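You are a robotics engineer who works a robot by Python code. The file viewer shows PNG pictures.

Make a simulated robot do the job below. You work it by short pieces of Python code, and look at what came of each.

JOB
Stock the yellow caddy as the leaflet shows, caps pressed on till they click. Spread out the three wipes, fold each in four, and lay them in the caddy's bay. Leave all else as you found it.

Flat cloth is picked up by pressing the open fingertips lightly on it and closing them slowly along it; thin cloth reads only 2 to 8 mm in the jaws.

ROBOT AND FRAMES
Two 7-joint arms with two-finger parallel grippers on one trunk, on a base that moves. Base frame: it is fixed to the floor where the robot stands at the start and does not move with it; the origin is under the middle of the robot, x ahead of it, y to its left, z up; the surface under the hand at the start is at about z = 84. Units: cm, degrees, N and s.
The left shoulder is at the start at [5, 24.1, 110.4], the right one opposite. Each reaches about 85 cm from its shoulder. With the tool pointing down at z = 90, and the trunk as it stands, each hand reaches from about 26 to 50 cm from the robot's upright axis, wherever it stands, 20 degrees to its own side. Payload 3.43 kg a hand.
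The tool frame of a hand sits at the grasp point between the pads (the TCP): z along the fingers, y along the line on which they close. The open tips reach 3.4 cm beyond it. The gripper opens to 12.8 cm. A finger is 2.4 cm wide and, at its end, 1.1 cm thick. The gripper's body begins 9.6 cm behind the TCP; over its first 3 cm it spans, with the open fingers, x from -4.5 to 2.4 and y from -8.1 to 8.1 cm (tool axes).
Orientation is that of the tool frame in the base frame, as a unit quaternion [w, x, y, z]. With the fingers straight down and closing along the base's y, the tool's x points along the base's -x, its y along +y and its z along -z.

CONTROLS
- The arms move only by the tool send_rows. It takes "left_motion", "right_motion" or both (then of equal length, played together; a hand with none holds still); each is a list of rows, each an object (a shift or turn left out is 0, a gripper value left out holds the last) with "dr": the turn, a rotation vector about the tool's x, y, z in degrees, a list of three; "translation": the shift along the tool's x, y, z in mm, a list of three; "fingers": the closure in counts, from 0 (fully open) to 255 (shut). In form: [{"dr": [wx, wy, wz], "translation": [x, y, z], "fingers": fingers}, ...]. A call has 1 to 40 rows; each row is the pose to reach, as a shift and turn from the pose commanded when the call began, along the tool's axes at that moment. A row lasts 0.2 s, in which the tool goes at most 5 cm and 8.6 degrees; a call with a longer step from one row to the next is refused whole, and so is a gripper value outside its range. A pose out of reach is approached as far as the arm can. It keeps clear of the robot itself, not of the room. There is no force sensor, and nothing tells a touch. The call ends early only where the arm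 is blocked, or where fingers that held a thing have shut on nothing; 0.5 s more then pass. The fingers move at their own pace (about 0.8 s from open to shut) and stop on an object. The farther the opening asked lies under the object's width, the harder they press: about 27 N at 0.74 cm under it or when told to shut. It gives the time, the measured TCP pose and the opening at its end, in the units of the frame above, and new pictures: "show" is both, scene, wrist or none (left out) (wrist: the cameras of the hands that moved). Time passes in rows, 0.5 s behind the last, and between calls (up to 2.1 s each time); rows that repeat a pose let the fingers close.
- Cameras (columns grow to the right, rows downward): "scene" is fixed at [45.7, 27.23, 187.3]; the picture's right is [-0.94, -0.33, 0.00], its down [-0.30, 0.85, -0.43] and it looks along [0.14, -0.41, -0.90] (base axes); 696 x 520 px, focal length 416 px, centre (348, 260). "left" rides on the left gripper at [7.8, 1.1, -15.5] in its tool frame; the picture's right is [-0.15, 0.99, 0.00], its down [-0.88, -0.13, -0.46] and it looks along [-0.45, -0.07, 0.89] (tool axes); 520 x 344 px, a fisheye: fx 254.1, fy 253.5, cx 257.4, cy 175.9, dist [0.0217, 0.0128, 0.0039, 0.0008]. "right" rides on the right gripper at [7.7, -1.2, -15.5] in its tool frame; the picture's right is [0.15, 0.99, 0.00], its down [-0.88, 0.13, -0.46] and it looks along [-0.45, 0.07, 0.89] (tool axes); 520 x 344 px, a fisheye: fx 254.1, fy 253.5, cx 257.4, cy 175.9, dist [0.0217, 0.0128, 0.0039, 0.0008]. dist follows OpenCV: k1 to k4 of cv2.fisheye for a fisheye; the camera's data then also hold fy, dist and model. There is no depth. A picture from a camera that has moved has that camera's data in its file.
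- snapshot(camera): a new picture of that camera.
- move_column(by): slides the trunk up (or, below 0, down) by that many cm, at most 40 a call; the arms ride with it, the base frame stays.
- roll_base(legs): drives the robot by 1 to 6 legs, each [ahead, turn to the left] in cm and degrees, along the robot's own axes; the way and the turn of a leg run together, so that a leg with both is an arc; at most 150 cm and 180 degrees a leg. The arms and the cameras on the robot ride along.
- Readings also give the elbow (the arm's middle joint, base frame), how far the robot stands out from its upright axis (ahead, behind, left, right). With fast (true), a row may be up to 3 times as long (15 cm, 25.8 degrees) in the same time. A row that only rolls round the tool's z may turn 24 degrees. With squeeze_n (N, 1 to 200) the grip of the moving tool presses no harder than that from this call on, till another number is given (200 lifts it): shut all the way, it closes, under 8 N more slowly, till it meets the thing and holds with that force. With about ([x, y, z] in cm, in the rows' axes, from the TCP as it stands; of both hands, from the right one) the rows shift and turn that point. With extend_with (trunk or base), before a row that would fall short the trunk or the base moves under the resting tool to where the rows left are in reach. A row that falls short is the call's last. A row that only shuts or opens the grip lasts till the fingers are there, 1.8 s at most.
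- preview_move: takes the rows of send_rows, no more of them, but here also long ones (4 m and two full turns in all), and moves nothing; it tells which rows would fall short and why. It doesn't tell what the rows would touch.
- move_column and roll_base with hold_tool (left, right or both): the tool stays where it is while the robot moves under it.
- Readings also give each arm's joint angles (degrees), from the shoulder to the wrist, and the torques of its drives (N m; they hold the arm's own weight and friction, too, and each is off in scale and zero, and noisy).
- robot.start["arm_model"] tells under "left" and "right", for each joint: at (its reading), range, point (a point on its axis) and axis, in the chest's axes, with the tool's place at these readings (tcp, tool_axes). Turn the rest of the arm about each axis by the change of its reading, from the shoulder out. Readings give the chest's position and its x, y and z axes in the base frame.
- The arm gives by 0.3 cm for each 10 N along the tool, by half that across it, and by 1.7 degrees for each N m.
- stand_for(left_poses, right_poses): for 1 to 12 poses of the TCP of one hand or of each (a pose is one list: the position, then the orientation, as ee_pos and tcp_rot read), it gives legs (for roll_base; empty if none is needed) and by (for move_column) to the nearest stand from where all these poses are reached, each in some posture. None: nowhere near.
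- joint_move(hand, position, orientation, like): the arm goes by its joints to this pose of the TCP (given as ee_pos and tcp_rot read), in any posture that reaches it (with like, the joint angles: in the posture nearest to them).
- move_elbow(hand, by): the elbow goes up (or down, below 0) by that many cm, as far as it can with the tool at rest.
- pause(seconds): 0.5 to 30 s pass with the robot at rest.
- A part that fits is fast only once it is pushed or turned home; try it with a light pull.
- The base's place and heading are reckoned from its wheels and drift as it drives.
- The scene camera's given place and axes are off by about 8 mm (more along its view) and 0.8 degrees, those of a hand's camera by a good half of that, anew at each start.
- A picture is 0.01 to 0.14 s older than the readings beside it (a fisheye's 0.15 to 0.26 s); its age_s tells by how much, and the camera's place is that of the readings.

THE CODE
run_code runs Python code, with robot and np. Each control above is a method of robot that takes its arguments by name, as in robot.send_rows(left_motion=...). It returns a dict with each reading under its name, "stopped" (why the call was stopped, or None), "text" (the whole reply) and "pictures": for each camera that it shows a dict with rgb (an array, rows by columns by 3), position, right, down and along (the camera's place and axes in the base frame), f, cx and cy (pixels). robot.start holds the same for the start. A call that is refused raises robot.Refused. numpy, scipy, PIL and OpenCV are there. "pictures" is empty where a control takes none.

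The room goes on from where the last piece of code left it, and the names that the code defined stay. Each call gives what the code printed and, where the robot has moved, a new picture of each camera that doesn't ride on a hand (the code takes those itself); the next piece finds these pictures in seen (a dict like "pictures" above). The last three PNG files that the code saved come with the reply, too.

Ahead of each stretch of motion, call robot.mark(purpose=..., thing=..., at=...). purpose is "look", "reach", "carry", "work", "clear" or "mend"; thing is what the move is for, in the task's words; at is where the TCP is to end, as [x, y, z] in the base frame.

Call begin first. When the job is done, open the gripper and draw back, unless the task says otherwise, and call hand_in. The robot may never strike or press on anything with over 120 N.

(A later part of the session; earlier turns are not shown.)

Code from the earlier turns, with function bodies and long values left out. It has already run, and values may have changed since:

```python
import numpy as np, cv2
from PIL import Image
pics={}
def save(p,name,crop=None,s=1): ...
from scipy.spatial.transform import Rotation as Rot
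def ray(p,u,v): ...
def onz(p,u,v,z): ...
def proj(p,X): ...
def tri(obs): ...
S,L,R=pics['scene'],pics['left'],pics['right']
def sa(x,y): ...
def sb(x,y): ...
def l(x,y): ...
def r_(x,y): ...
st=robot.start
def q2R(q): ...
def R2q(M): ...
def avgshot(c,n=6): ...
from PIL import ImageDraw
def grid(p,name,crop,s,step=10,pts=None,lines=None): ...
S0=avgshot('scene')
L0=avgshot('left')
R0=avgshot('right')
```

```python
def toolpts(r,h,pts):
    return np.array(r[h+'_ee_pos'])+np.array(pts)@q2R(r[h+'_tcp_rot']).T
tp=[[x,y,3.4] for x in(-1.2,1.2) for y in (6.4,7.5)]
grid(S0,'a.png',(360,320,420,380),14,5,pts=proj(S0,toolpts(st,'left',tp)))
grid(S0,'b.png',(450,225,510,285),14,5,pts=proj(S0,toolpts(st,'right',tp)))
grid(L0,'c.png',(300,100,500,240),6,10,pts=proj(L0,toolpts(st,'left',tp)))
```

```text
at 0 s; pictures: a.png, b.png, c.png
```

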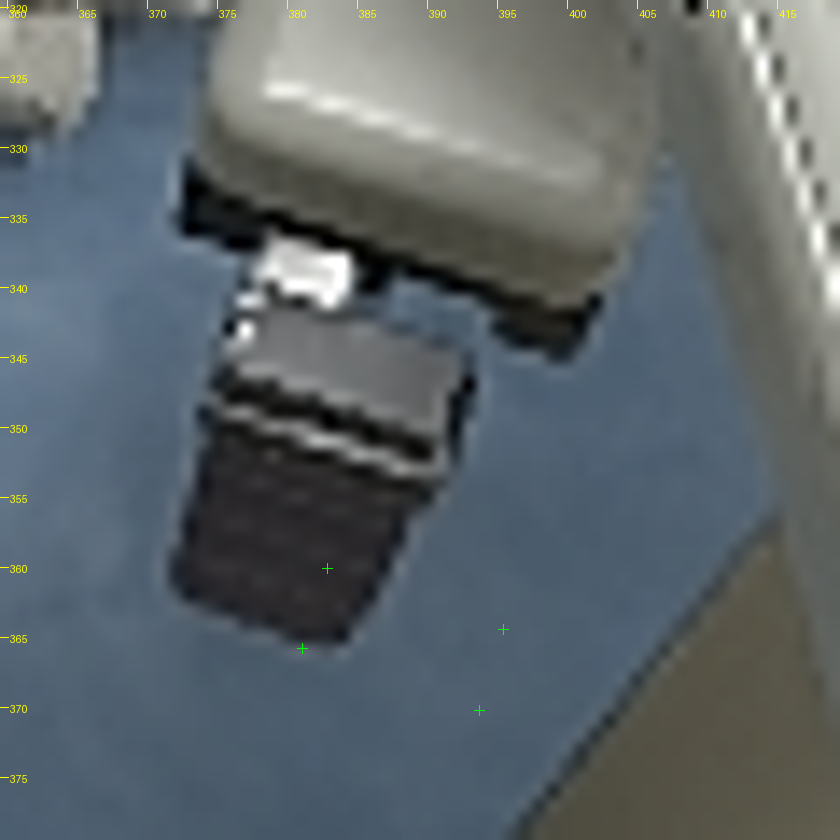

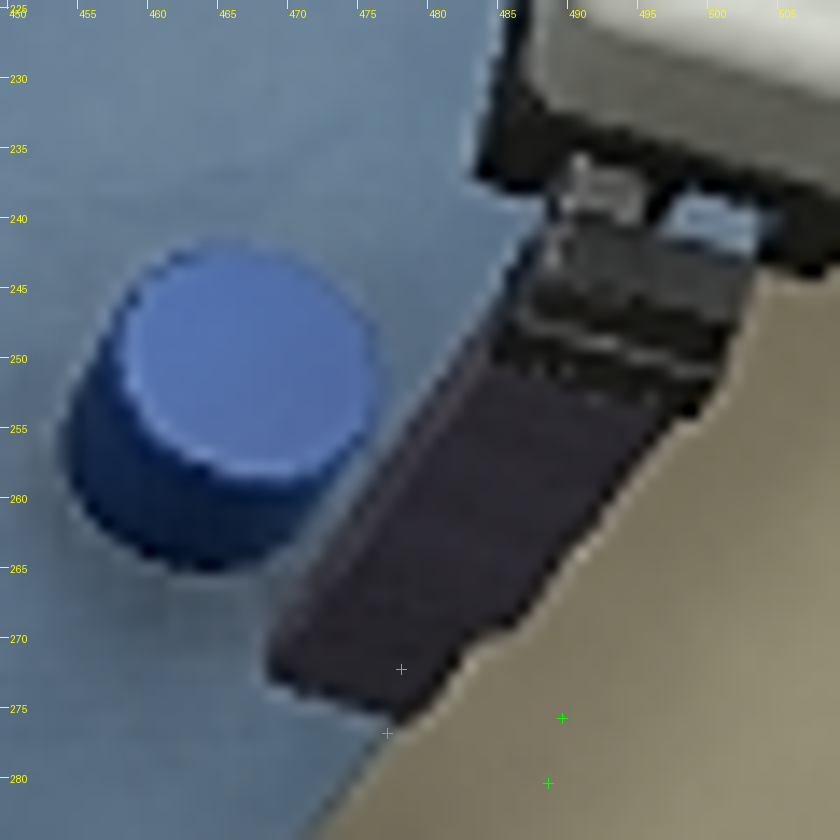

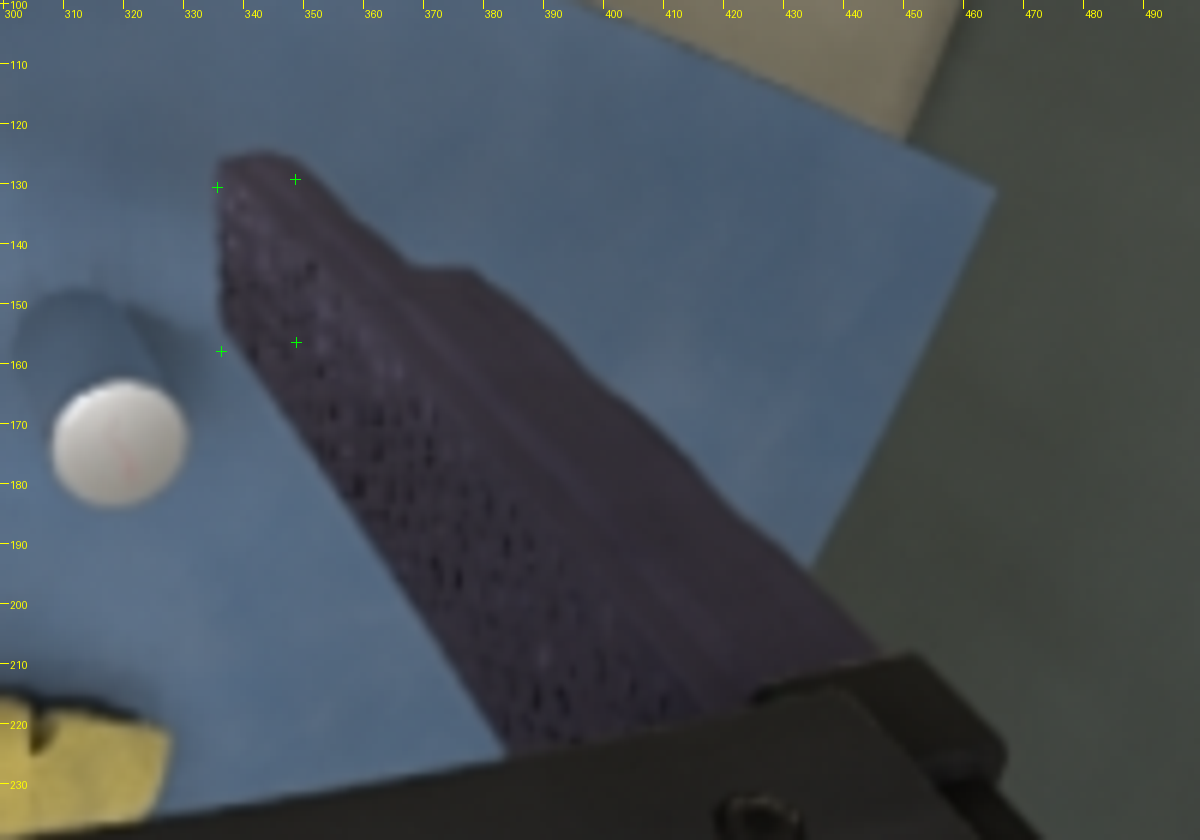

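```python
from scipy.optimize import least_squares
CAL={'scene':np.zeros(6),'left':np.zeros(6),'right':np.zeros(6)}
S0['cam']='scene';L0['cam']='left';R0['cam']='right'
def cor(p,cal=None):
    c=(cal or CAL)[p['cam']]
    A=np.array([p['right'],p['down'],p['along']]).T
    U,_,Vt=np.linalg.svd(A);A=U@Vt
    B=A@Rot.from_rotvec(np.radians(c[:3])).as_matrix()
    q=dict(p);q['position']=np.array(p['position'])+A@c[3:];q['right'],q['down'],q['along']=B.T
    return q
def z42(p,x,y): return (p,x/4.2-.5,y/4.2-.5)
def s_(f,x,y): o=f(x,y); return (S0,o[1],o[2])
OBS={ # name:(obs list, zprior tag)
'noz':([s_(sa,1043,484),z42(L0,261,715),z42(R0,790,940)],None),
'bcap':([(S0,467.1,250.2),z42(L0,277,274),z42(R0,826,393)],'cap'),
'rcap':([s_(sa,559,968),z42(L0,1128,841)],'cap'),
'jar':([s_(sa,601,1160),z42(L0,1344,731)],None),
'gA':([s_(sa,601,944),z42(L0,1063,792)],'T'),
'gB':([z42(L0,836,473),z42(R0,1308,775)],None),
'gC':([z42(L0,768,542),z42(R0,1226,812)],None),
'leaf':([s_(sa,903,292),z42(L0,275,840)],'T'),
'leaf2':([s_(sa,729,118),z42(L0,287,1038)],'T'),
'yel':([s_(sa,305,1137),z42(L0,1380,935)],None),
'tc':([(L0,465.7,130.8),(R0,1186/2.5-.5,584/2.5-.5)],'T'),
'cadT':([s_(sb,648,745),z42(R0,187,568)],None),
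'cadB':([s_(sb,630,803),z42(R0,258,538)],'T'),
'h1':([s_(sb,775,753),z42(R0,143,413)],'foam'),
'h2':([s_(sb,843,681),z42(R0,46,358)],'foam'),
'l1':([s_(sb,842,793),z42(R0,157,327)],'foam'),
'l2':([s_(sb,908,716),z42(R0,56,273)],'foam'),
}
FIX=[]
def tpt(h,x,y): return toolpts(st,h,[[x,y,3.4]])[0]
FIX+=[(tpt('left',-1.2,7.4),(S0,371.5,361.8)),(tpt('left',1.2,7.4),(S0,384,366.2)),(tpt('right',-1.2,7.4),(S0,468.2,273.2)),(tpt('right',1.2,7.4),(S0,478.8,276.5))]
FIX+=[(tpt('left',1.2,6.4),(L0,336,126)),(tpt('left',-1.2,6.4),(L0,336.5,154)),(tpt('left',1.2,-6.4),(L0,171.9,149.5)),(tpt('left',-1.2,-6.4),(L0,179.5,174.5))]
FIX+=[(tpt('right',1.2,-6.4),(R0,175.2,130)),(tpt('right',-1.2,-6.4),(R0,175.5,155)),(tpt('right',1.2,6.4),(R0,329.3,150.7)),(tpt('right',-1.2,6.4),(R0,322.1,174.5))]
def BA(OBS,FIX,zT=(84,1.0),verbose=True,fixsig=1.2):
    names=list(OBS);tags=sorted({t for o,t in OBS.values() if t})
    X0=[tri([(cor(p),u,v) for p,u,v in OBS[n][0]])[0] for n in names]
    x0=np.concatenate([CAL['scene'],CAL['left'],CAL['right'],[np.mean([X0[i][2] for i,n in enumerate(names) if OBS[n][1]==t]) for t in tags],np.ravel(X0)])
    def res(x):
        cal={'scene':x[:6],'left':x[6:12],'right':x[12:18]};zt=dict(zip(tags,x[18:18+len(tags)]));X=x[18+len(tags):].reshape(-1,3)
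        cache={}
        def C(p):
            if id(p) not in cache: cache[id(p)]=cor(p,cal)
            return cache[id(p)]
        r=[x[:3]/.8,x[3:6]/[.8,.8,1.4],x[6:9]/.5,x[9:12]/[.45,.45,.8],x[12:15]/.5,x[15:18]/[.45,.45,.8],[(zt['T']-zT[0])/zT[1]]]
        for n,Xi in zip(names,X):
            for p,u,v in OBS[n][0]: r.append((proj(C(p),Xi)-[u,v])/.5)
            if OBS[n][1]: r.append([(Xi[2]-zt[OBS[n][1]])/.15])
        for Xi,(p,u,v) in FIX: r.append((proj(C(p),Xi)-[u,v])/fixsig)
        return np.concatenate(r)
    s=least_squares(res,x0,loss='soft_l1',f_scale=2);x=s.x
    cal={'scene':x[:6],'left':x[6:12],'right':x[12:18]};X=x[18+len(tags):].reshape(-1,3)
    if verbose:
        print(cal,dict(zip(tags,x[18:18+len(tags)].round(2))),'cost',s.cost)
        for n,Xi in zip(names,X): print(n,Xi,[ (proj(cor(p,cal),Xi)-[u,v]).round(1).tolist() for p,u,v in OBS[n][0]])
        print([(proj(cor(p,cal),Xi)-[u,v]).round(1).tolist() for Xi,(p,u,v) in FIX])
    return cal,dict(zip(names,X))
cal,PT=BA(OBS,FIX); CAL.update(cal)
```

```text
{'scene': array([-0.93,  0.5 , -0.16,  1.13, -0.52,  0.44]), 'left': array([-0.35,  0.01, -0.2 ,  0.32,  0.11,  1.01]), 'right': array([-0.09,  0.07,  0.21,  0.39,  0.28, -0.43])} {'T': np.float64(83.94), 'cap': np.float64(87.39), 'foam': np.float64(87.94)} cost 9.688729827616847
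noz [ 46.59 -28.75  99.02] [[0.1, -0.4], [0.0, 0.1], [0.2, -0.1]]
bcap [ 29.95 -30.76  87.41] [[-0.1, 0.5], [-0.1, 0.0], [-0.2, 0.0]]
rcap [63.61  2.51 87.38] [[0.1, 0.0], [0.0, 0.1]]
jar [57.25 11.97 91.15] [[0.0, 0.0], [-0.0, 0.0]]
gA [62.54 -0.42 83.93] [[0.0, -0.1], [0.0, 0.0]]
gB [45.37 -7.75 84.03] [[0.0, -0.0], [-0.0, 0.0]]
gC [ 47.75 -11.37  84.43] [[0.1, -0.3], [-0.2, 0.3]]
leaf [ 59.68 -49.34  83.93] [[0.2, -0.0], [0.1, 0.1]]
leaf2 [ 75.71 -59.47  83.94] [[0.0, 0.0], [0.0, 0.0]]
yel [73.69 15.1  84.35] [[0.0, 0.1], [-0.1, 0.1]]
tc [55.19 49.49 83.93] [[-0.1, 0.1], [0.2, -0.0]]
cadT [ 39.6  -62.93  88.56] [[0.2, -0.3], [0.3, 0.0]]
cadB [ 39.49 -62.09  83.96] [[-0.3, 0.1], [-0.1, -0.1]]
h1 [ 32.17 -65.3   87.91] [[0.2, 0.2], [-0.1, 0.2]]
h2 [ 29.38 -72.2   87.94] [[0.1, -0.0], [0.0, 0.0]]
l1 [ 28.   -63.63  87.97] [[-0.4, -0.0], [-0.0, -0.2]]
l2 [ 25.21 -70.76  87.95] [[-0.2, 0.1], [-0.1, -0.1]]
[[-0.4, -0.1], [-0.3, -0.1], [0.1, -0.5], [1.0, -0.3], [-0.2, -0.3], [-0.0, 0.5], [-0.0, -1.1], [0.3, 0.6], [0.8, -0.5], [-0.0, 1.2], [-0.3, -0.7], [-0.0, 0.6]]
at 0 s; pictures: none, as the robot has not moved
```

```python
Sc=cor(S0);Lc=cor(L0);Rc=cor(R0)
ZT=83.95
cs={n:onz(Sc,x/2-.5,y/2-.5,ZT) for n,(x,y) in dict(c1=(120,662),c2=(895,13),e1=(572,1038),e2=(452,1038),e3=(830,715),e4=(1214,180)).items()}
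print(cs)
d=cs['c1']-cs['c2'];ang=np.degrees(np.arctan2(d[1],d[0]))-90;print('table heading',ang)
TH=ang
U=np.array([np.cos(np.radians(TH)),np.sin(np.radians(TH)),0]);V=np.array([-U[1],U[0],0]);Z=np.array([0,0,1.])
def T(u,v,z): return u*U+v*V+z*Z
def uv(X): X=np.array(X);return np.stack([X@U,X@V,X[...,2]],-1)
for n,X in {**cs,**PT}.items(): print(n,uv(X))
def ortho(p,name,u0,u1,v0,v1,z=ZT,s=8,step=5,pts=None,lines=None,ret=False):
    H=int((u1-u0)*s);W=int((v1-v0)*s)
    uu,vv=np.meshgrid(u1-(np.arange(H)+.5)/s,v1-(np.arange(W)+.5)/s,indexing='ij')
    X=uu.reshape(-1,1)*U+vv.reshape(-1,1)*V+z*Z
    q=proj(p,X).astype(np.float32).reshape(H,W,2)
    a=cv2.remap(p['rgb'],q[...,0],q[...,1],cv2.INTER_CUBIC)
    if ret: return a
    im=Image.fromarray(a);d=ImageDraw.Draw(im,'RGBA')
    f=lambda u,v:((v1-v)*s,(u1-u)*s)
    if step:
        for u in np.arange(np.ceil(u0/step)*step,u1,step):
            y=f(u,0)[1];d.line([0,y,W,y],fill=(255,255,255,45));d.text((2,y-10),'%g'%u,fill=(255,255,0))
        for v in np.arange(np.ceil(v0/step)*step,v1,step):
            x=f(0,v)[0];d.line([x,0,x,H],fill=(255,255,255,45));d.text((x+2,2),'%g'%v,fill=(255,255,0))
    if pts is not None:
        for q in np.atleast_2d(pts):
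            x,y=f(q[0],q[1]); d.line([x-6,y,x+6,y],fill=(0,255,0)); d.line([x,y-6,x,y+6],fill=(0,255,0))
    if lines is not None:
        for ln in lines: d.line([f(q[0],q[1]) for q in ln],fill=(0,255,255))
    im.save(name)
ortho(Sc,'a.png',25,115,-105,72,s=8.5)
for n,(x,y,z) in dict(bluenoz=(466,97,99),whitenoz=(222,329,99),wcap=(258,725,87.4),blue=(492,250,84),white=(282,464,84),torch=(590,376,86),marker=(651,315,86)).items():
    _,a,b=sa(x,y);print(n,uv(onz(Sc,a,b,z)))
grid(S0,'b.png',(265,115,355,220),12,5)
grid(S0,'c.png',(205,165,275,235),14,5)
```

```text
{'c1': array([121.68,  23.36,  83.95]), 'c2': array([  58.88, -132.59,   83.95]), 'e1': array([52.32, 42.26, 83.95]), 'e2': array([64.31, 46.4 , 83.95]), 'e3': array([35.45,  0.33, 83.95]), 'e4': array([  -2.36, -108.48,   83.95])}
table heading -21.93294033438241
c1 [104.14  67.12  83.95]
c2 [ 104.14 -101.     83.95]
e1 [32.75 58.74 83.95]
e2 [42.33 67.06 83.95]
e3 [32.76 13.55 83.95]
e4 [  38.34 -101.51   83.95]
noz [53.96 -9.27 99.02]
bcap [ 39.27 -17.34  87.41]
rcap [58.07 26.09 87.38]
jar [48.63 32.49 91.15]
gA [58.17 22.98 83.93]
gB [44.98  9.76 84.03]
gC [48.55  7.29 84.43]
leaf [ 73.79 -23.48  83.93]
leaf2 [ 92.44 -26.89  83.94]
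yel [62.71 41.53 84.35]
tc [32.71 66.52 83.93]
cadT [ 60.23 -43.58  88.56]
cadB [ 59.82 -42.84  83.96]
h1 [ 54.23 -48.56  87.91]
h2 [ 54.22 -56.    87.94]
l1 [ 49.74 -48.57  87.97]
l2 [ 49.81 -56.22  87.95]
bluenoz [96.56 -7.65 99.  ]
whitenoz [94.97 13.46 99.  ]
wcap [81.13 27.08 87.4 ]
blue [96.87 -7.64 84.  ]
white [95.11 13.25 84.  ]
torch [83.92 -3.74 86.  ]
marker [84.18 -9.82 86.  ]
at 0 s; pictures: a.png, b.png, c.png
```

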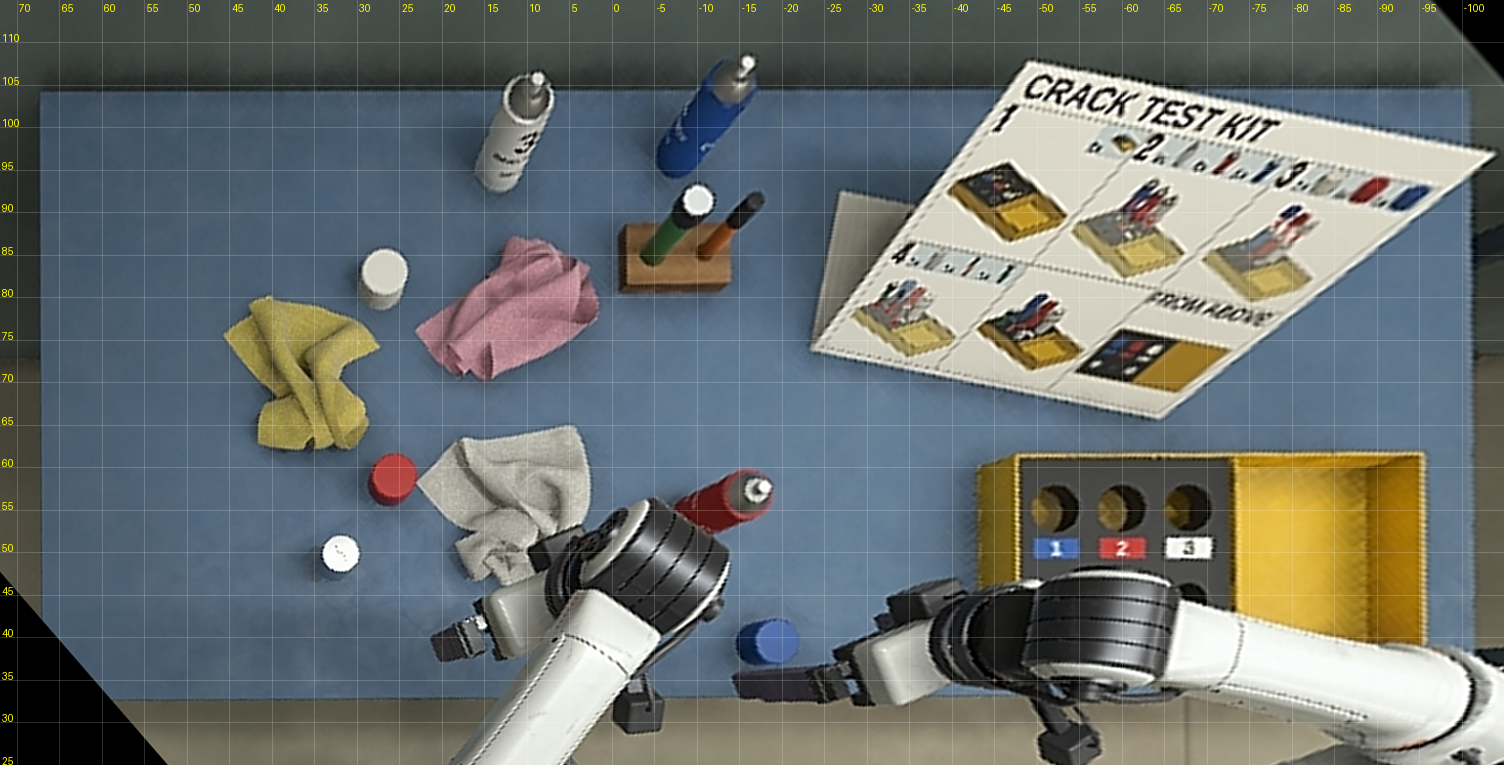

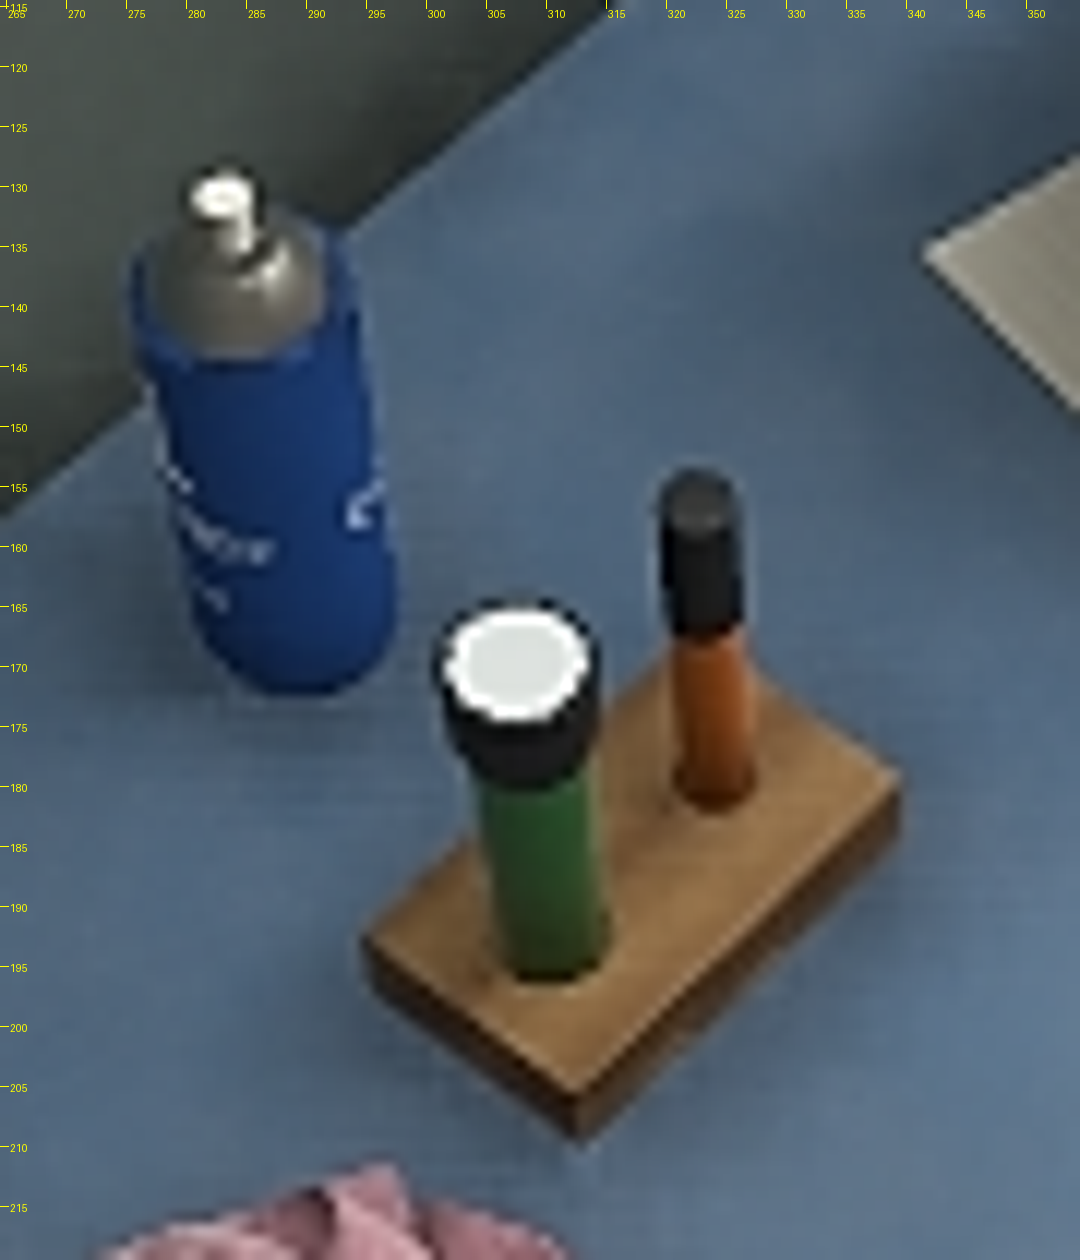

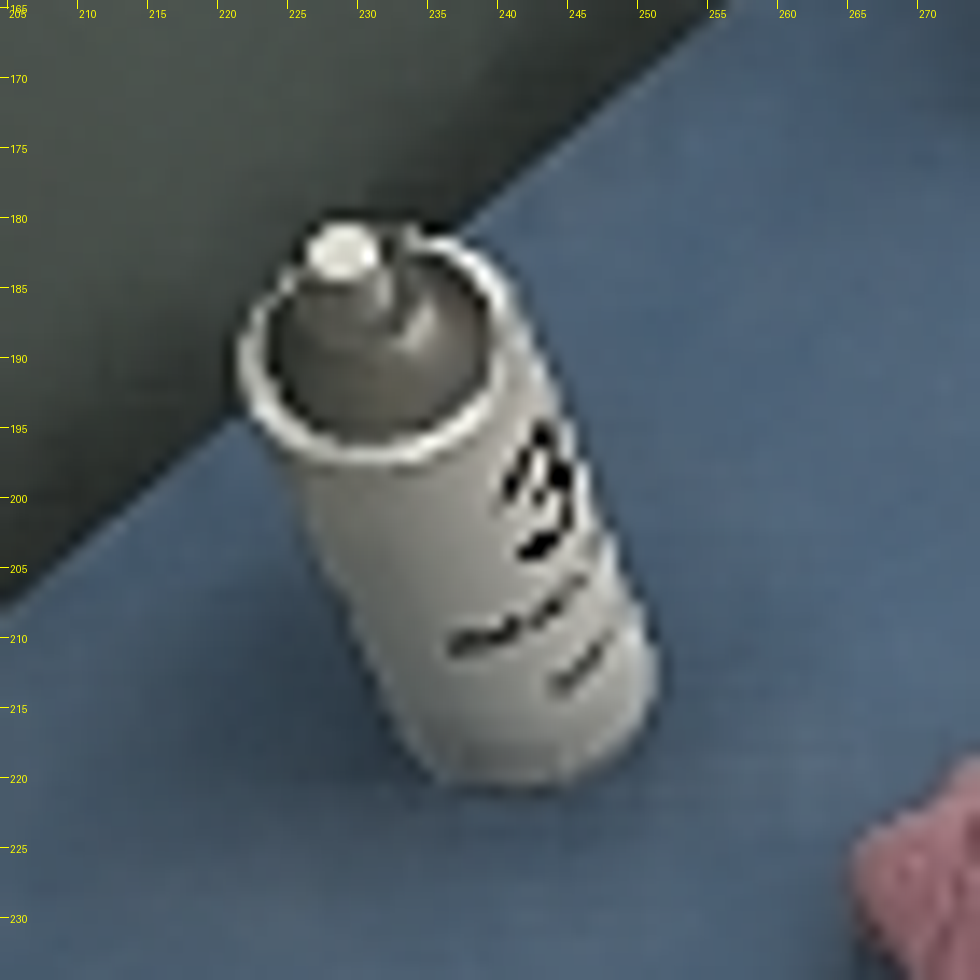

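```python
print('led',tri([(Sc,545,339),(Rc,1167/2.5,50/2.5)]))
for z in (70,80,85,90,95,100):
    print(z,[onz(Sc,*q,z)[:2] for q in [(501.5,420),(504,390),(515,350),(508,445)]],'|',[onz(Rc,x/2.5,y/2.5,z)[:2] for x,y in [(830,5),(900,50),(1000,85),(1100,110),(1200,120)]])
print('wheels',[onz(Rc,x/2.5,y/2.5,10) for x,y in [(720,120),(930,165)]])
print('leg',[uv(onz(Rc,x/2.5,y/2.5,0)) for x,y in [(905,350),(262,8)]])
def circ(c,r,n=60):
    a=np.linspace(0,2*np.pi,n);return np.array(c)+r*np.stack([np.cos(a),np.sin(a),0*a],1)
ortho(Rc,'a.png',34,64,-66,-40,z=87.95,s=40,step=2)
grid(S0,'b.png',(440,300,696,520),5,10)
n=PT['noz']
ls=[proj(Rc,circ([n[0],n[1],z],2.5)) for z in (84,96.2)]
grid(R0,'c.png',(150,60,250,240),7,10,lines=ls+[proj(Rc,circ([*PT['bcap'][:2],z],2.5)) for z in (84,87.4)])
```

```text
led (array([ 15.01,  -5.  , 108.73]), [0.04, 0.04])
70 [array([8.09, 5.26]), array([ 8.82, -2.56]), array([  7.82, -14.44]), array([ 5.41, 10.72])] | [array([ 7.82, -7.63]), array([10.16, -0.52]), array([10.33, 10.17]), array([ 8.85, 22.39]), array([ 4.84, 36.71])]
80 [array([11.23,  7.05]), array([11.9, -0.1]), array([ 10.98, -10.97]), array([ 8.78, 12.04])] | [array([ 10.4 , -10.12]), array([12.33, -4.24]), array([12.48,  4.6 ]), array([11.24, 14.7 ]), array([ 7.93, 26.55])]
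85 [array([12.8 ,  7.95]), array([13.44,  1.13]), array([12.56, -9.23]), array([10.46, 12.7 ])] | [array([ 11.68, -11.37]), array([13.42, -6.1 ]), array([13.55,  1.81]), array([12.44, 10.86]), array([ 9.48, 21.46])]
90 [array([14.36,  8.84]), array([14.97,  2.36]), array([14.14, -7.5 ]), array([12.14, 13.37])] | [array([ 12.97, -12.61]), array([14.51, -7.96]), array([14.62, -0.97]), array([13.64,  7.02]), array([11.02, 16.38])]
95 [array([15.93,  9.74]), array([16.51,  3.59]), array([15.72, -5.76]), array([13.83, 14.03])] | [array([ 14.26, -13.86]), array([15.59, -9.82]), array([15.69, -3.76]), array([14.84,  3.17]), array([12.57, 11.3 ])]
100 [array([17.5 , 10.63]), array([18.05,  4.82]), array([17.3 , -4.02]), array([15.51, 14.69])] | [array([ 15.55, -15.1 ]), array([ 16.68, -11.68]), array([16.76, -6.54]), array([16.04, -0.67]), array([14.12,  6.22])]
wheels [array([17.63, -8.63, 10.  ]), array([16.99, 32.48, 10.  ])]
leg [array([37.25, 60.88,  0.  ]), array([ 38.82, -96.87,   0.  ])]
at 0 s; pictures: a.png, b.png, c.png
```

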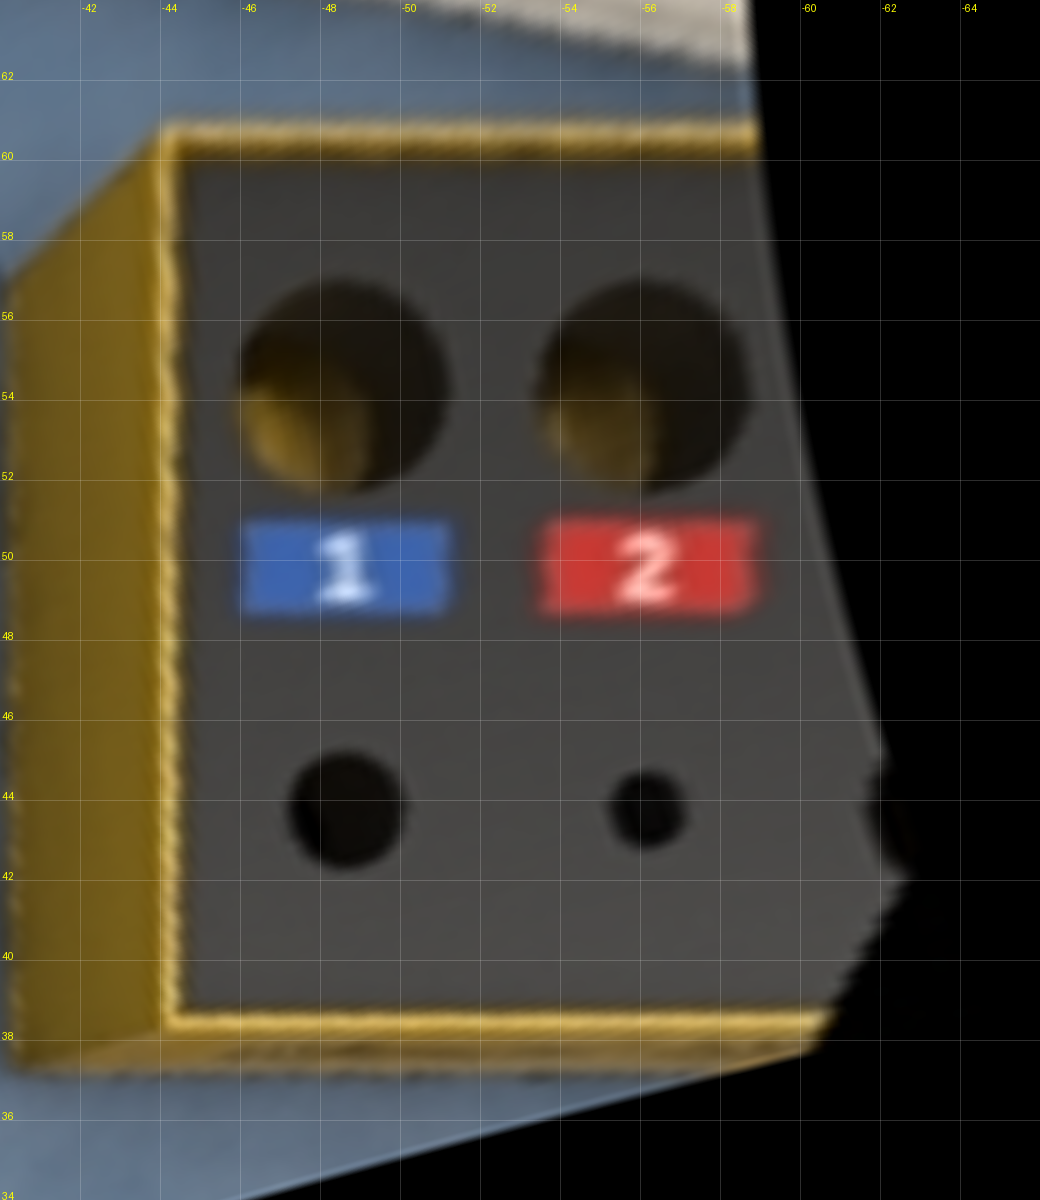

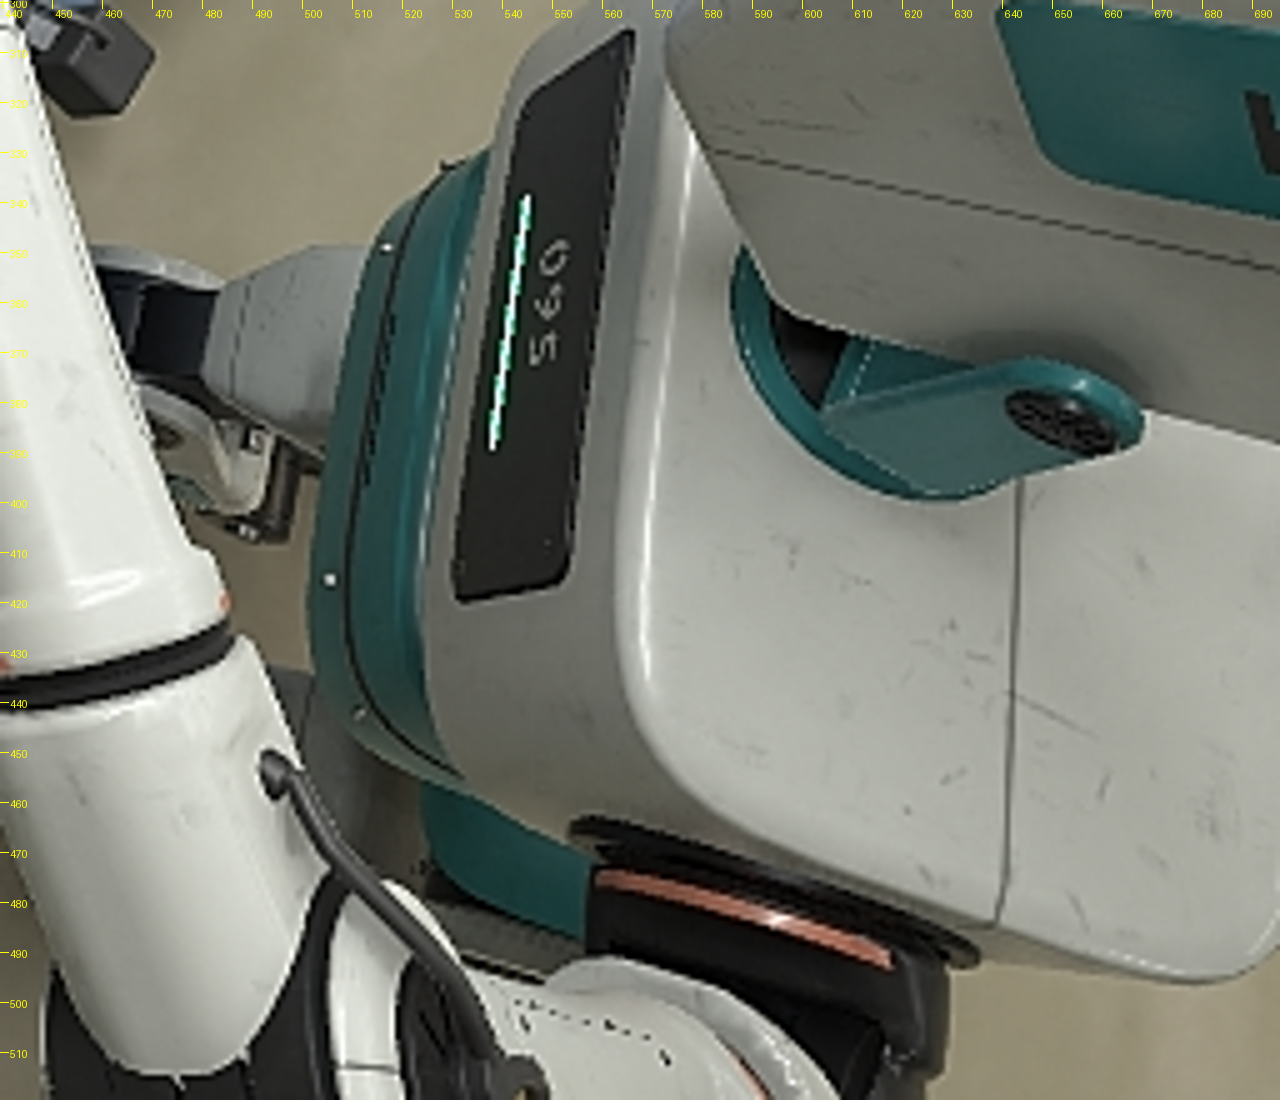

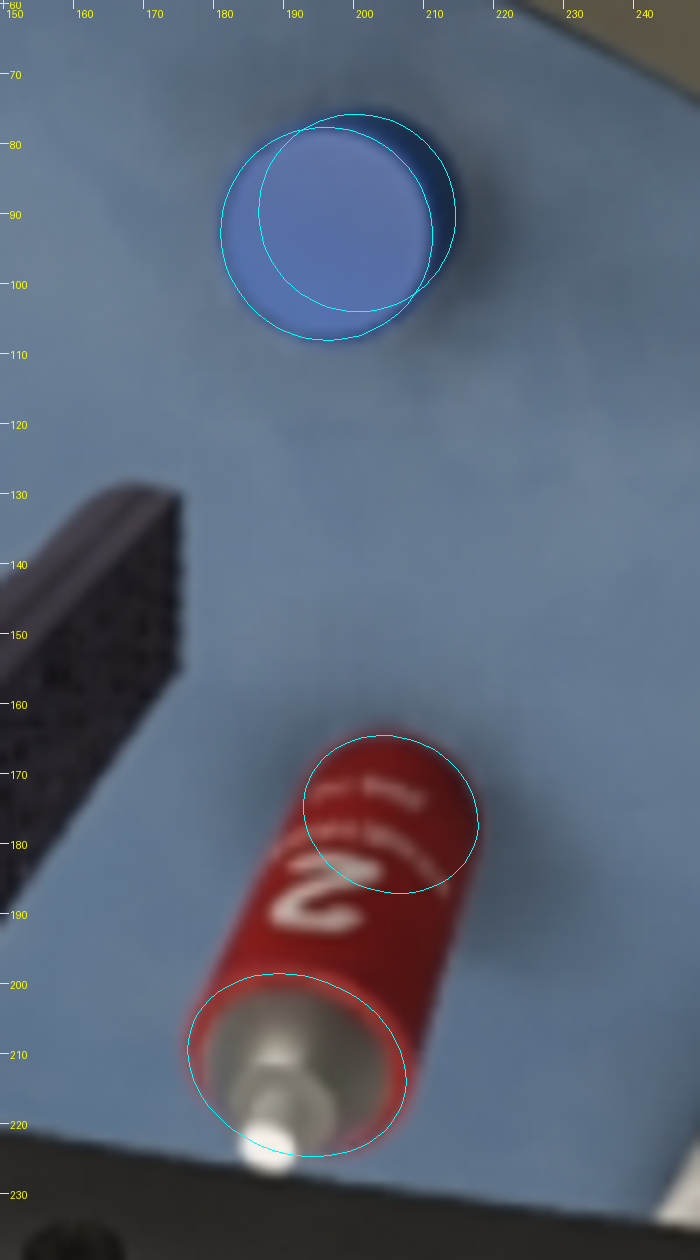

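```python
AM=robot.start['arm_model']
def rodr(a,t):
    K=np.array([[0,-a[2],a[1]],[a[2],0,-a[0]],[-a[1],a[0],0]]);return np.eye(3)+np.sin(t)*K+(1-np.cos(t))*K@K
for h in AM:
    m=AM[h];m['P']=np.array(m['point']);m['A']=np.array(m['axis']);m['A']/=np.linalg.norm(m['A'],axis=1)[:,None]
    m['R0']=np.array(m['tool_axes']).T;m['lo'],m['hi']=np.array(m['range']).T
def fk(h,q):
    m=AM[h];Rm=np.eye(3);t=np.zeros(3);ps=[];ax=[]
    for i in range(7):
        ps.append(Rm@m['P'][i]+t);ax.append(Rm@m['A'][i])
        Ri=rodr(m['A'][i],np.radians(q[i]-m['at'][i]));ti=m['P'][i]-Ri@m['P'][i]
        t=Rm@ti+t;Rm=Rm@Ri
    return Rm@np.array(m['tcp'])+t,Rm@m['R0'],np.array(ps),np.array(ax)
def ik(h,p,M,q0,n=60,marg=3):
    m=AM[h];q=np.array(q0,float)
    for it in range(n):
        P,Rm,ps,ax=fk(h,q)
        e=np.concatenate([p-P,20*Rot.from_matrix(M@Rm.T).as_rotvec()])
        J=np.concatenate([np.cross(ax,P-ps).T,20*ax.T])
        if np.linalg.norm(e)<.03 and it>0: break
        W=np.ones(7)
        for k in range(2):
            Jw=J*W;dq=W*(Jw.T@np.linalg.solve(Jw@Jw.T+1.0*np.eye(6),e))
            bad=((q<=m['lo']+marg+.01)&(dq<0))|((q>=m['hi']-marg-.01)&(dq>0))
            if not bad.any():break
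            W[bad]=0
        dq=np.degrees(dq);dq*=min(1,15/max(np.abs(dq).max(),1e-9))
        q=np.clip(q+dq,m['lo']+marg,m['hi']-marg)
    return q,np.linalg.norm(e),ps
def ori(az,tilt=0,roll=0):
    # az: heading in table axes that the tool leans toward; camera on the near side
    a=np.radians(az+TH);t=np.radians(tilt);f=np.array([np.cos(a),np.sin(a),0])
    z=f*np.sin(t)-Z*np.cos(t);y=np.cross(Z,f);x=np.cross(y,z)
    return np.array([x,y,z]).T@rodr([0,0,1],np.radians(roll))
def tochest(stance,P,M,zc=110.4):
    u,v,hd=stance;Rb=rodr([0,0,1],np.radians(hd+TH));return Rb.T@(P-T(u,v,zc)),Rb.T@M
def test(stance,h,poses,zc=110.4):
    q=np.array(AM[h]['at'])
    for n,(P,M) in poses.items():
        q,e,ps=ik(h,*tochest(stance,P,M,zc),AM[h]['at'],150)
        print('%-8s'%n,'err %.1f'%e,q.round(0),'elbow z %.0f'%(ps[3][2]+zc))
poses={'white':(T(95,13.4,93.5),ori(22,35)),'white^':(T(92,12,103),ori(22,35)),'h3':(T(54.2,-63.6,94),ori(-65,35)),'h3^':(T(54.2,-63.6,102),ori(-65,35)),
'red':(T(54,-9.3,93.5),ori(0,0)),'h2':(T(54.2,-56,94),ori(-70,0)),'blue':(T(96.6,-7.6,93.5),ori(5,30)),'h1':(T(54.2,-48.6,94),ori(-65,30)),
'wcap':(T(81.1,27.1,88),ori(38,22)),'c3':(T(54.2,-63.6,106),ori(-65,22)),'rcap':(T(58,26,88),ori(45,0)),'c2':(T(54.2,-56,106),ori(-70,0)),'bcap':(T(39.3,-17.3,88),ori(-30,0)),
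'jar':(T(48.6,32.5,91),ori(50,0)),'hj':(T(43.7,-63.7,91),ori(-90,0)),'torch':(T(84,-3.7,97),ori(10,0))}
for stance in [(12,5,30),(12,5,22),(12,0,35)]:
    print(stance);test(stance,'right',poses)
```

```text
(12, 5, 30)
white    err 4.7 [ -63.  144.   41.   68.  -79.   34. -142.] elbow z 121
white^   err 1.3 [ -63.  144.   60.   61.  -83.   56. -147.] elbow z 121
h3       err 0.0 [ 111.  138.  -84.   98. -130.   88. -134.] elbow z 103
h3^      err 0.0 [  95.  135.  -70.   95. -119.   91. -133.] elbow z 109
red      err 0.0 [ -13.   99.   26.  136.  -75.   92. -101.] elbow z 115
h2       err 2.4 [ -63.   54.   99.   81. -113.  112. -132.] elbow z 103
blue     err 0.0 [ -63.  139.   33.   51.  -63.   48. -154.] elbow z 120
h1       err 0.0 [  77.  141.  -79.  123. -110.   81.  -99.] elbow z 116
wcap     err 9.9 [ -63.  144.   48.   88.  -82.   33. -140.] elbow z 121
c3       err 0.0 [  78.  129.  -57.   75. -104.   98. -140.] elbow z 115
rcap     err 9.0 [ -63.  144.   60.  108.  -74.   54. -131.] elbow z 121
c2       err 0.0 [  62.  126.  -52.   66.  -81.  109. -133.] elbow z 119
bcap     err 8.2 [-56.  59.  68. 141. -77. 112. -92.] elbow z 102
jar      err 18.2 [ -63.  144.   67.  116.  -76.   49. -126.] elbow z 122
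hj       err 0.0 [ 104.  134.  -76.   68. -108.  108. -130.] elbow z 106
torch    err 0.0 [ -61.  142.   45.   48.  -56.   87. -160.] elbow z 121
(12, 5, 22)
white    err 10.2 [ -63.  144.   46.   76.  -87.   27. -138.] elbow z 121
white^   err 6.3 [ -63.  144.   61.   72.  -86.   44. -143.] elbow z 121
h3       err 0.0 [  67.  130.  -80.   99. -109.   63. -113.] elbow z 118
h3^      err 0.0 [  77.  128.  -67.   96. -110.   82. -123.] elbow z 115
red      err 0.0 [ -27.  119.   33.  129.  -69.   76. -107.] elbow z 124
h2       err 0.8 [ -63.   66.   92.   79. -107.  112. -127.] elbow z 106
blue     err 3.3 [ -63.  144.   36.   58.  -66.   40. -150.] elbow z 121
h1       err 0.0 [  58.  131.  -68.  123. -105.   74.  -91.] elbow z 121
wcap     err 15.5 [ -63.  144.   50.   92.  -80.   27. -146.] elbow z 121
c3       err 0.0 [  67.  121.  -51.   77.  -99.   95. -135.] elbow z 117
rcap     err 13.5 [ -63.  144.   60.  108.  -69.   46. -142.] elbow z 121
c2       err 0.0 [  51.  116.  -40.   67.  -80.  109. -129.] elbow z 119
bcap     err 6.8 [-20.  72.  29. 141. -80. 112. -80.] elbow z 102
jar      err 20.9 [ -63.  144.   65.  119.  -77.   39. -132.] elbow z 122
hj       err 0.5 [ -63.   55.   98.   73. -115.  112. -126.] elbow z 103
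torch    err 3.4 [ -63.  144.   54.   57.  -62.   79. -155.] elbow z 121
(12, 0, 35)
white    err 4.3 [ -63.  144.   40.   66.  -80.   35. -138.] elbow z 121
white^   err 1.0 [ -63.  144.   59.   60.  -84.   58. -144.] elbow z 121
h3       err 0.0 [ 140.  143.  -80.  108. -152.  108. -150.] elbow z 92
h3^      err 0.0 [ 108.  140.  -68.  104. -127.  104. -134.] elbow z 104
red      err 0.0 [-15. 104.  25. 137. -73.  87. -94.] elbow z 118
h2       err 0.0 [  75.  138.  -79.   88.  -79.   91. -124.] elbow z 117
blue     err 0.0 [ -63.  132.   41.   56.  -76.   53. -145.] elbow z 119
h1       err 0.0 [ 108.  144.  -84.  131. -122.  107. -104.] elbow z 103
wcap     err 10.1 [ -63.  144.   47.   86.  -82.   34. -137.] elbow z 121
c3       err 0.0 [  85.  137.  -58.   87. -105.  104. -135.] elbow z 114
rcap     err 9.7 [ -63.  144.   59.  105.  -73.   52. -129.] elbow z 121
c2       err 0.0 [  67.  136.  -57.   78.  -77.  109. -126.] elbow z 120
bcap     err 9.7 [-40.  68.  49. 141. -75. 112. -74.] elbow z 102
jar      err 14.5 [ -63.  144.   66.  114.  -75.   48. -123.] elbow z 122
hj       err 2.0 [ 106.  144.  -74.   79. -108.  112. -125.] elbow z 102
torch    err 0.0 [ -59.  140.   43.   52.  -56.   86. -154.] elbow z 122
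at 0 s; pictures: none, as the robot has not moved
```

```python
print(fk('right',[162.5,46.3,-124.3,115.9,-39.7,94.1,-123.8])[:2])
rng=np.random.default_rng(0)
def best_ik(h,P,M,seed,N=14,branch=True):
    m=AM[h];best=None
    for i in range(N):
        q0=np.array(seed,float)+(rng.normal(0,25,7) if i else 0)
        q,e,ps=ik(h,P,M,np.clip(q0,m['lo']+5,m['hi']-5),50)
        if branch and q[1]>90: continue
        mg=np.min(np.minimum(q-m['lo'],m['hi']-q))
        sc=e*100-min(mg,25)+np.abs(q-seed).mean()*.1
        if best is None or sc<best[0]: best=(sc,q,e,ps,mg)
    return best[1:]
def test(stance,h,poses,zc=110.4,seed=[110,20,-90,80,-50,70,-123]):
    for n,(P,M) in poses.items():
        q,e,ps,mg=best_ik(h,*tochest(stance,P,M,zc),seed)
        print('%-8s'%n,'err %.1f'%e,q.round(0),'elbow z %.0f'%(ps[3][2]+zc),'margin %.0f'%mg)
for stance in [(12,3,22),(12,0,30)]:
    print(stance);test(stance,'right',poses)
```

```text
(array([ 30.51, -21.31,   1.32]), array([[-1., -0.,  0.],
       [-0.,  1.,  0.],
       [-0.,  0., -1.]]))
(12, 3, 22)
white    err 1.0 [  92.    3.  -96.   12.  -90.   55. -169.] elbow z 112 margin 3
white^   err 0.0 [ 102.   11.  -94.   27.  -93.   66. -163.] elbow z 117 margin 9
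h3       err 0.0 [ -62.   52.   87.  103. -133.   93. -127.] elbow z 102 margin 4
Traceback (most recent call last):
  File "code11", line 19, in <module>
    print(stance);test(stance,'right',poses)
                  ~~~~^^^^^^^^^^^^^^^^^^^^^^
  File "code11", line 16, in test
    q,e,ps,mg=best_ik(h,*tochest(stance,P,M,zc),seed)
              ~~~~~~~^^^^^^^^^^^^^^^^^^^^^^^^^^^^^^^^
  File "code11", line 13, in best_ik
    return best[1:]
           ~~~~^^^^
TypeError: 'NoneType' object is not subscriptable
at 0 s; pictures: none, as the robot has not moved
```

```python
def best_ik(h,P,M,seed,N=8):
    m=AM[h];best=None
    for i in range(N):
        q0=np.array(seed,float)+(rng.normal(0,22,7) if i else 0)
        q,e,ps=ik(h,P,M,np.clip(q0,m['lo']+5,m['hi']-5),50)
        mg=np.min(np.minimum(q-m['lo'],m['hi']-q))
        sc=e*100-min(mg,25)+np.abs(q-seed).mean()*.1+(1000 if q[2]>0 else 0)
        if best is None or sc<best[0]: best=(sc,q,e,ps,mg)
    return best[1:]
poses['white']=(T(95,13.4,93.5),ori(15,40));poses['h3']=(T(54.2,-63.6,94),ori(-70,40));poses['h3^']=(T(54.2,-63.6,102),ori(-70,40))
poses['wcap']=(T(81.1,27.1,88),ori(30,28));poses['rcap']=(T(58,26,88),ori(35,10));poses['jar']=(T(48.6,32.5,91),ori(45,10))
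for stance in [(12,3,22),(12,2,30)]:
    print(stance);test(stance,'right',poses,seed=[95,60,-90,80,-90,70,-130])
```

```text
(12, 3, 22)
white    err 0.0 [  92.    4.  -96.   16.  -99.   53. -155.] elbow z 111 margin 14
white^   err 0.0 [ 103.   11.  -99.   27.  -89.   65. -162.] elbow z 117 margin 10
h3       err 0.0 [ 100.  128.  -90.  107. -131.   85. -111.] elbow z 107 margin 19
h3^      err 0.0 [  92.  125.  -73.  104. -124.   93. -116.] elbow z 110 margin 22
red      err 0.0 [103.  68. -90. 128. -79.  96. -97.] elbow z 113 margin 16
h2       err 0.0 [  60.  120.  -67.   83.  -75.   88. -123.] elbow z 118 margin 27
blue     err 0.0 [  94.   28.  -92.   30.  -98.   65. -159.] elbow z 112 margin 13
h1       err 0.0 [  85.  124.  -79.  126. -114.   93.  -93.] elbow z 112 margin 18
wcap     err 0.0 [  88.   -5.  -87.   27. -106.   64. -153.] elbow z 109 margin 18
c3       err 0.0 [  81.  117.  -54.   82. -108.  104. -133.] elbow z 114 margin 11
rcap     err 0.0 [  95.    5.  -96.   77.  -92.   81. -120.] elbow z 113 margin 28
c2       err 0.0 [  57.  116.  -41.   72.  -82.  111. -124.] elbow z 118 margin 4
bcap     err 6.8 [ 93.  89. -92. 141. -75.  95. -76.] elbow z 110 margin 3
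jar      err 0.0 [  97.   -9.  -91.   73.  -91.   85. -121.] elbow z 114 margin 14
hj       err 0.0 [  89.  129.  -82.   78.  -91.   97. -119.] elbow z 111 margin 18
torch    err 0.0 [ 100.   18.  -90.   20.  -90.  100. -167.] elbow z 115 margin 5
(12, 2, 30)
white    err 0.0 [  90.   25.  -88.   44. -116.   59. -140.] elbow z 111 margin 32
white^   err 0.0 [ 107.   28. -102.   48.  -93.   66. -151.] elbow z 118 margin 21
h3       err 0.0 [ 117.  140.  -88.  108. -141.   94. -124.] elbow z 100 margin 7
h3^      err 0.0 [ 105.  135.  -73.  106. -131.   99. -125.] elbow z 106 margin 12
red      err 0.0 [ 94.  79. -78. 134. -79. 100. -94.] elbow z 111 margin 10
h2       err 0.0 [  84.  129.  -76.   85.  -87.   99. -123.] elbow z 113 margin 16
blue     err 0.0 [  99.   46. -102.   49.  -97.   64. -149.] elbow z 114 margin 23
h1       err 0.0 [  84.  139.  -80.  128. -112.   89.  -95.] elbow z 113 margin 8
wcap     err 0.0 [  91.   12.  -96.   47. -103.   64. -140.] elbow z 111 margin 32
c3       err 0.0 [  81.  130.  -57.   83. -105.  102. -135.] elbow z 114 margin 13
rcap     err 0.0 [ 101.   13. -104.   84.  -87.   76. -115.] elbow z 116 margin 36
c2       err 0.0 [  54.  132.  -56.   74.  -69.  102. -129.] elbow z 123 margin 13
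bcap     err 8.6 [ 97. 103. -96. 141. -73.  97. -81.] elbow z 110 margin 3
jar      err 0.0 [  98.   -0.  -92.   80.  -91.   85. -115.] elbow z 114 margin 23
hj       err 0.0 [  90.  140.  -82.   78.  -92.   98. -122.] elbow z 111 margin 7
torch    err 0.0 [ 103.   39.  -97.   45.  -84.   98. -154.] elbow z 116 margin 17
at 0 s; pictures: none, as the robot has not moved
```

```python
def oc(az,tilt=0): return ori(az,tilt,180)
seedR=[95,60,-90,80,-90,70,40]
poses={'white':(T(95,13.4,93.5),oc(20,35)),'white^':(T(90,11,110),oc(20,35)),'h3':(T(54.2,-63.6,94),oc(-65,35)),'h3^':(T(54.2,-63.6,105),oc(-65,35)),
'red':(T(54,-9.3,93.5),oc(20,20)),'h2':(T(54.2,-56,94),oc(-60,20)),'blue':(T(96.6,-7.6,93.5),oc(10,35)),'h1':(T(54.2,-48.6,94),oc(-60,35)),
'wcap':(T(81.1,27.1,88),oc(38,22)),'c3':(T(54.2,-63.6,106),oc(-65,22)),'rcap':(T(58,26,88),oc(45,20)),'c2':(T(54.2,-56,106),oc(-65,20)),
'jar':(T(48.6,32.5,91),oc(55,10)),'hj':(T(43.7,-63.7,91),oc(-10,10)),'hj2':(T(43.7,-63.7,91),oc(-30,10)),'torch':(T(84,-3.7,97),oc(10,10))}
for az in (90,120,150):
    for t in (20,30,40): poses['bc%d/%d'%(az,t)]=(T(39.3,-17.3,88),oc(az,t))
for stance in [(12,6,27)]:
    print(stance);test(stance,'right',poses,seed=seedR)
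```

```text
(12, 6, 27)
white    err 0.0 [  93.   23.  -92.   37. -101.   59.   24.] elbow z 112 margin 35
white^   err 0.0 [ 109.   30.  -89.   51. -100.   78.   28.] elbow z 120 margin 37
h3       err 0.0 [ 115.  134.  -86.   96. -132.   90.   45.] elbow z 102 margin 13
h3^      err 0.0 [  94.  128.  -65.   91. -120.   96.   45.] elbow z 110 margin 19
red      err 2.8 [107.  91. -90. 141. -88.  92.  57.] elbow z 111 margin 3
h2       err 0.0 [  92.  132.  -80.   99. -106.   90.   52.] elbow z 110 margin 15
blue     err 0.0 [  95.   50.  -95.   55. -101.   59.   25.] elbow z 112 margin 52
h1       err 0.0 [ 104.  137.  -88.  126. -125.   95.   69.] elbow z 105 margin 10
wcap     err 0.0 [ 92.  11. -98.  42. -91.  66.  22.] elbow z 111 margin 34
c3       err 0.0 [ 68. 128. -56.  73. -96.  92.  40.] elbow z 118 margin 19
rcap     err 0.0 [  93.   23.  -94.  101. -106.   77.   63.] elbow z 112 margin 38
c2       err 0.0 [  86.  124.  -56.   90. -106.  110.   51.] elbow z 113 margin 5
jar      err 0.0 [101.   4. -96.  88. -87.  80.  56.] elbow z 116 margin 27
hj       err 0.0 [ 107.  137.  -77.   73. -105.  101.  -30.] elbow z 105 margin 10
hj2      err 0.0 [ 109.  137.  -77.   77. -109.  102.   -9.] elbow z 104 margin 10
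torch    err 0.0 [105.  48. -97.  63. -88.  89.  31.] elbow z 116 margin 26
bc90/20  err 4.7 [ 91. 140. -95. 141. -66.  82. -66.] elbow z 110 margin 3
bc90/30  err 2.8 [ 55. 144. -90. 141. -45.  54. -93.] elbow z 124 margin 3
bc90/40  err 1.0 [  24.  144.  -90.  141.   -4.   40. -142.] elbow z 132 margin 3
bc120/20 err 3.2 [ 94. 130. -96. 141. -67.  90. -82.] elbow z 109 margin 3
bc120/30 err 0.8 [ 90. 134. -96. 141. -63.  85. -88.] elbow z 110 margin 3
bc120/40 err 0.0 [  91.  134. -101.  136.  -58.   85.  -94.] elbow z 110 margin 8
bc150/20 err 2.4 [  90.  118.  -93.  141.  -68.   94. -100.] elbow z 110 margin 3
bc150/30 err 0.0 [  98.  120. -101.  141.  -66.   97. -100.] elbow z 108 margin 3
bc150/40 err 0.0 [  97.  117. -104.  133.  -60.   97. -105.] elbow z 108 margin 11
at 0 s; pictures: none, as the robot has not moved
```

```python
robot.mark(purpose='reach',thing='white can',at=T(95,13.4,94).tolist())
r=robot.roll_base(legs=[[13.0,5.0]])
print(r['text'])
cur=r
```

```text
t: 1.6
left_ee_pos: [56.27, 7.55, 114.13]
left_tcp_rot: [-0.001, -0.045, 0.999, 0.0]
left_finger_gap: 12.8
left_joint angles: [136.6, 9.1, -108.7, 70.9, -43.8, 97.4, -122.9]
left_joint torques: [11.43, 1.36, 5.46, -4.11, 0.1, 0.14, 0.0]
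left_elbow: [37.0, 30.0, 132.4]
right_ee_pos: [45.09, -17.92, 111.75]
right_tcp_rot: [0.001, -0.045, 0.999, 0.0]
right_finger_gap: 12.8
right_joint angles: [-17.5, 133.7, 55.7, 115.9, -39.7, 94.1, -123.8]
right_joint torques: [6.66, 3.53, 4.27, -4.53, 0.16, -0.02, -0.05]
right_elbow: [29.6, -43.5, 131.6]
trunk travel left (down, up): [-27.5, 12.6]
robot x, y, heading: [12.78, 0.54, 5.0]
stands out: [49.0, 28.0, 34.0, 52.0]
chest position: [12.79, 0.6, 110.42]
chest axes: [[0.996, 0.0888, -0.0003], [-0.0888, 0.996, 0.0001], [0.0003, 0.0, 1.0]]
at 2 s; pictures: scene
```

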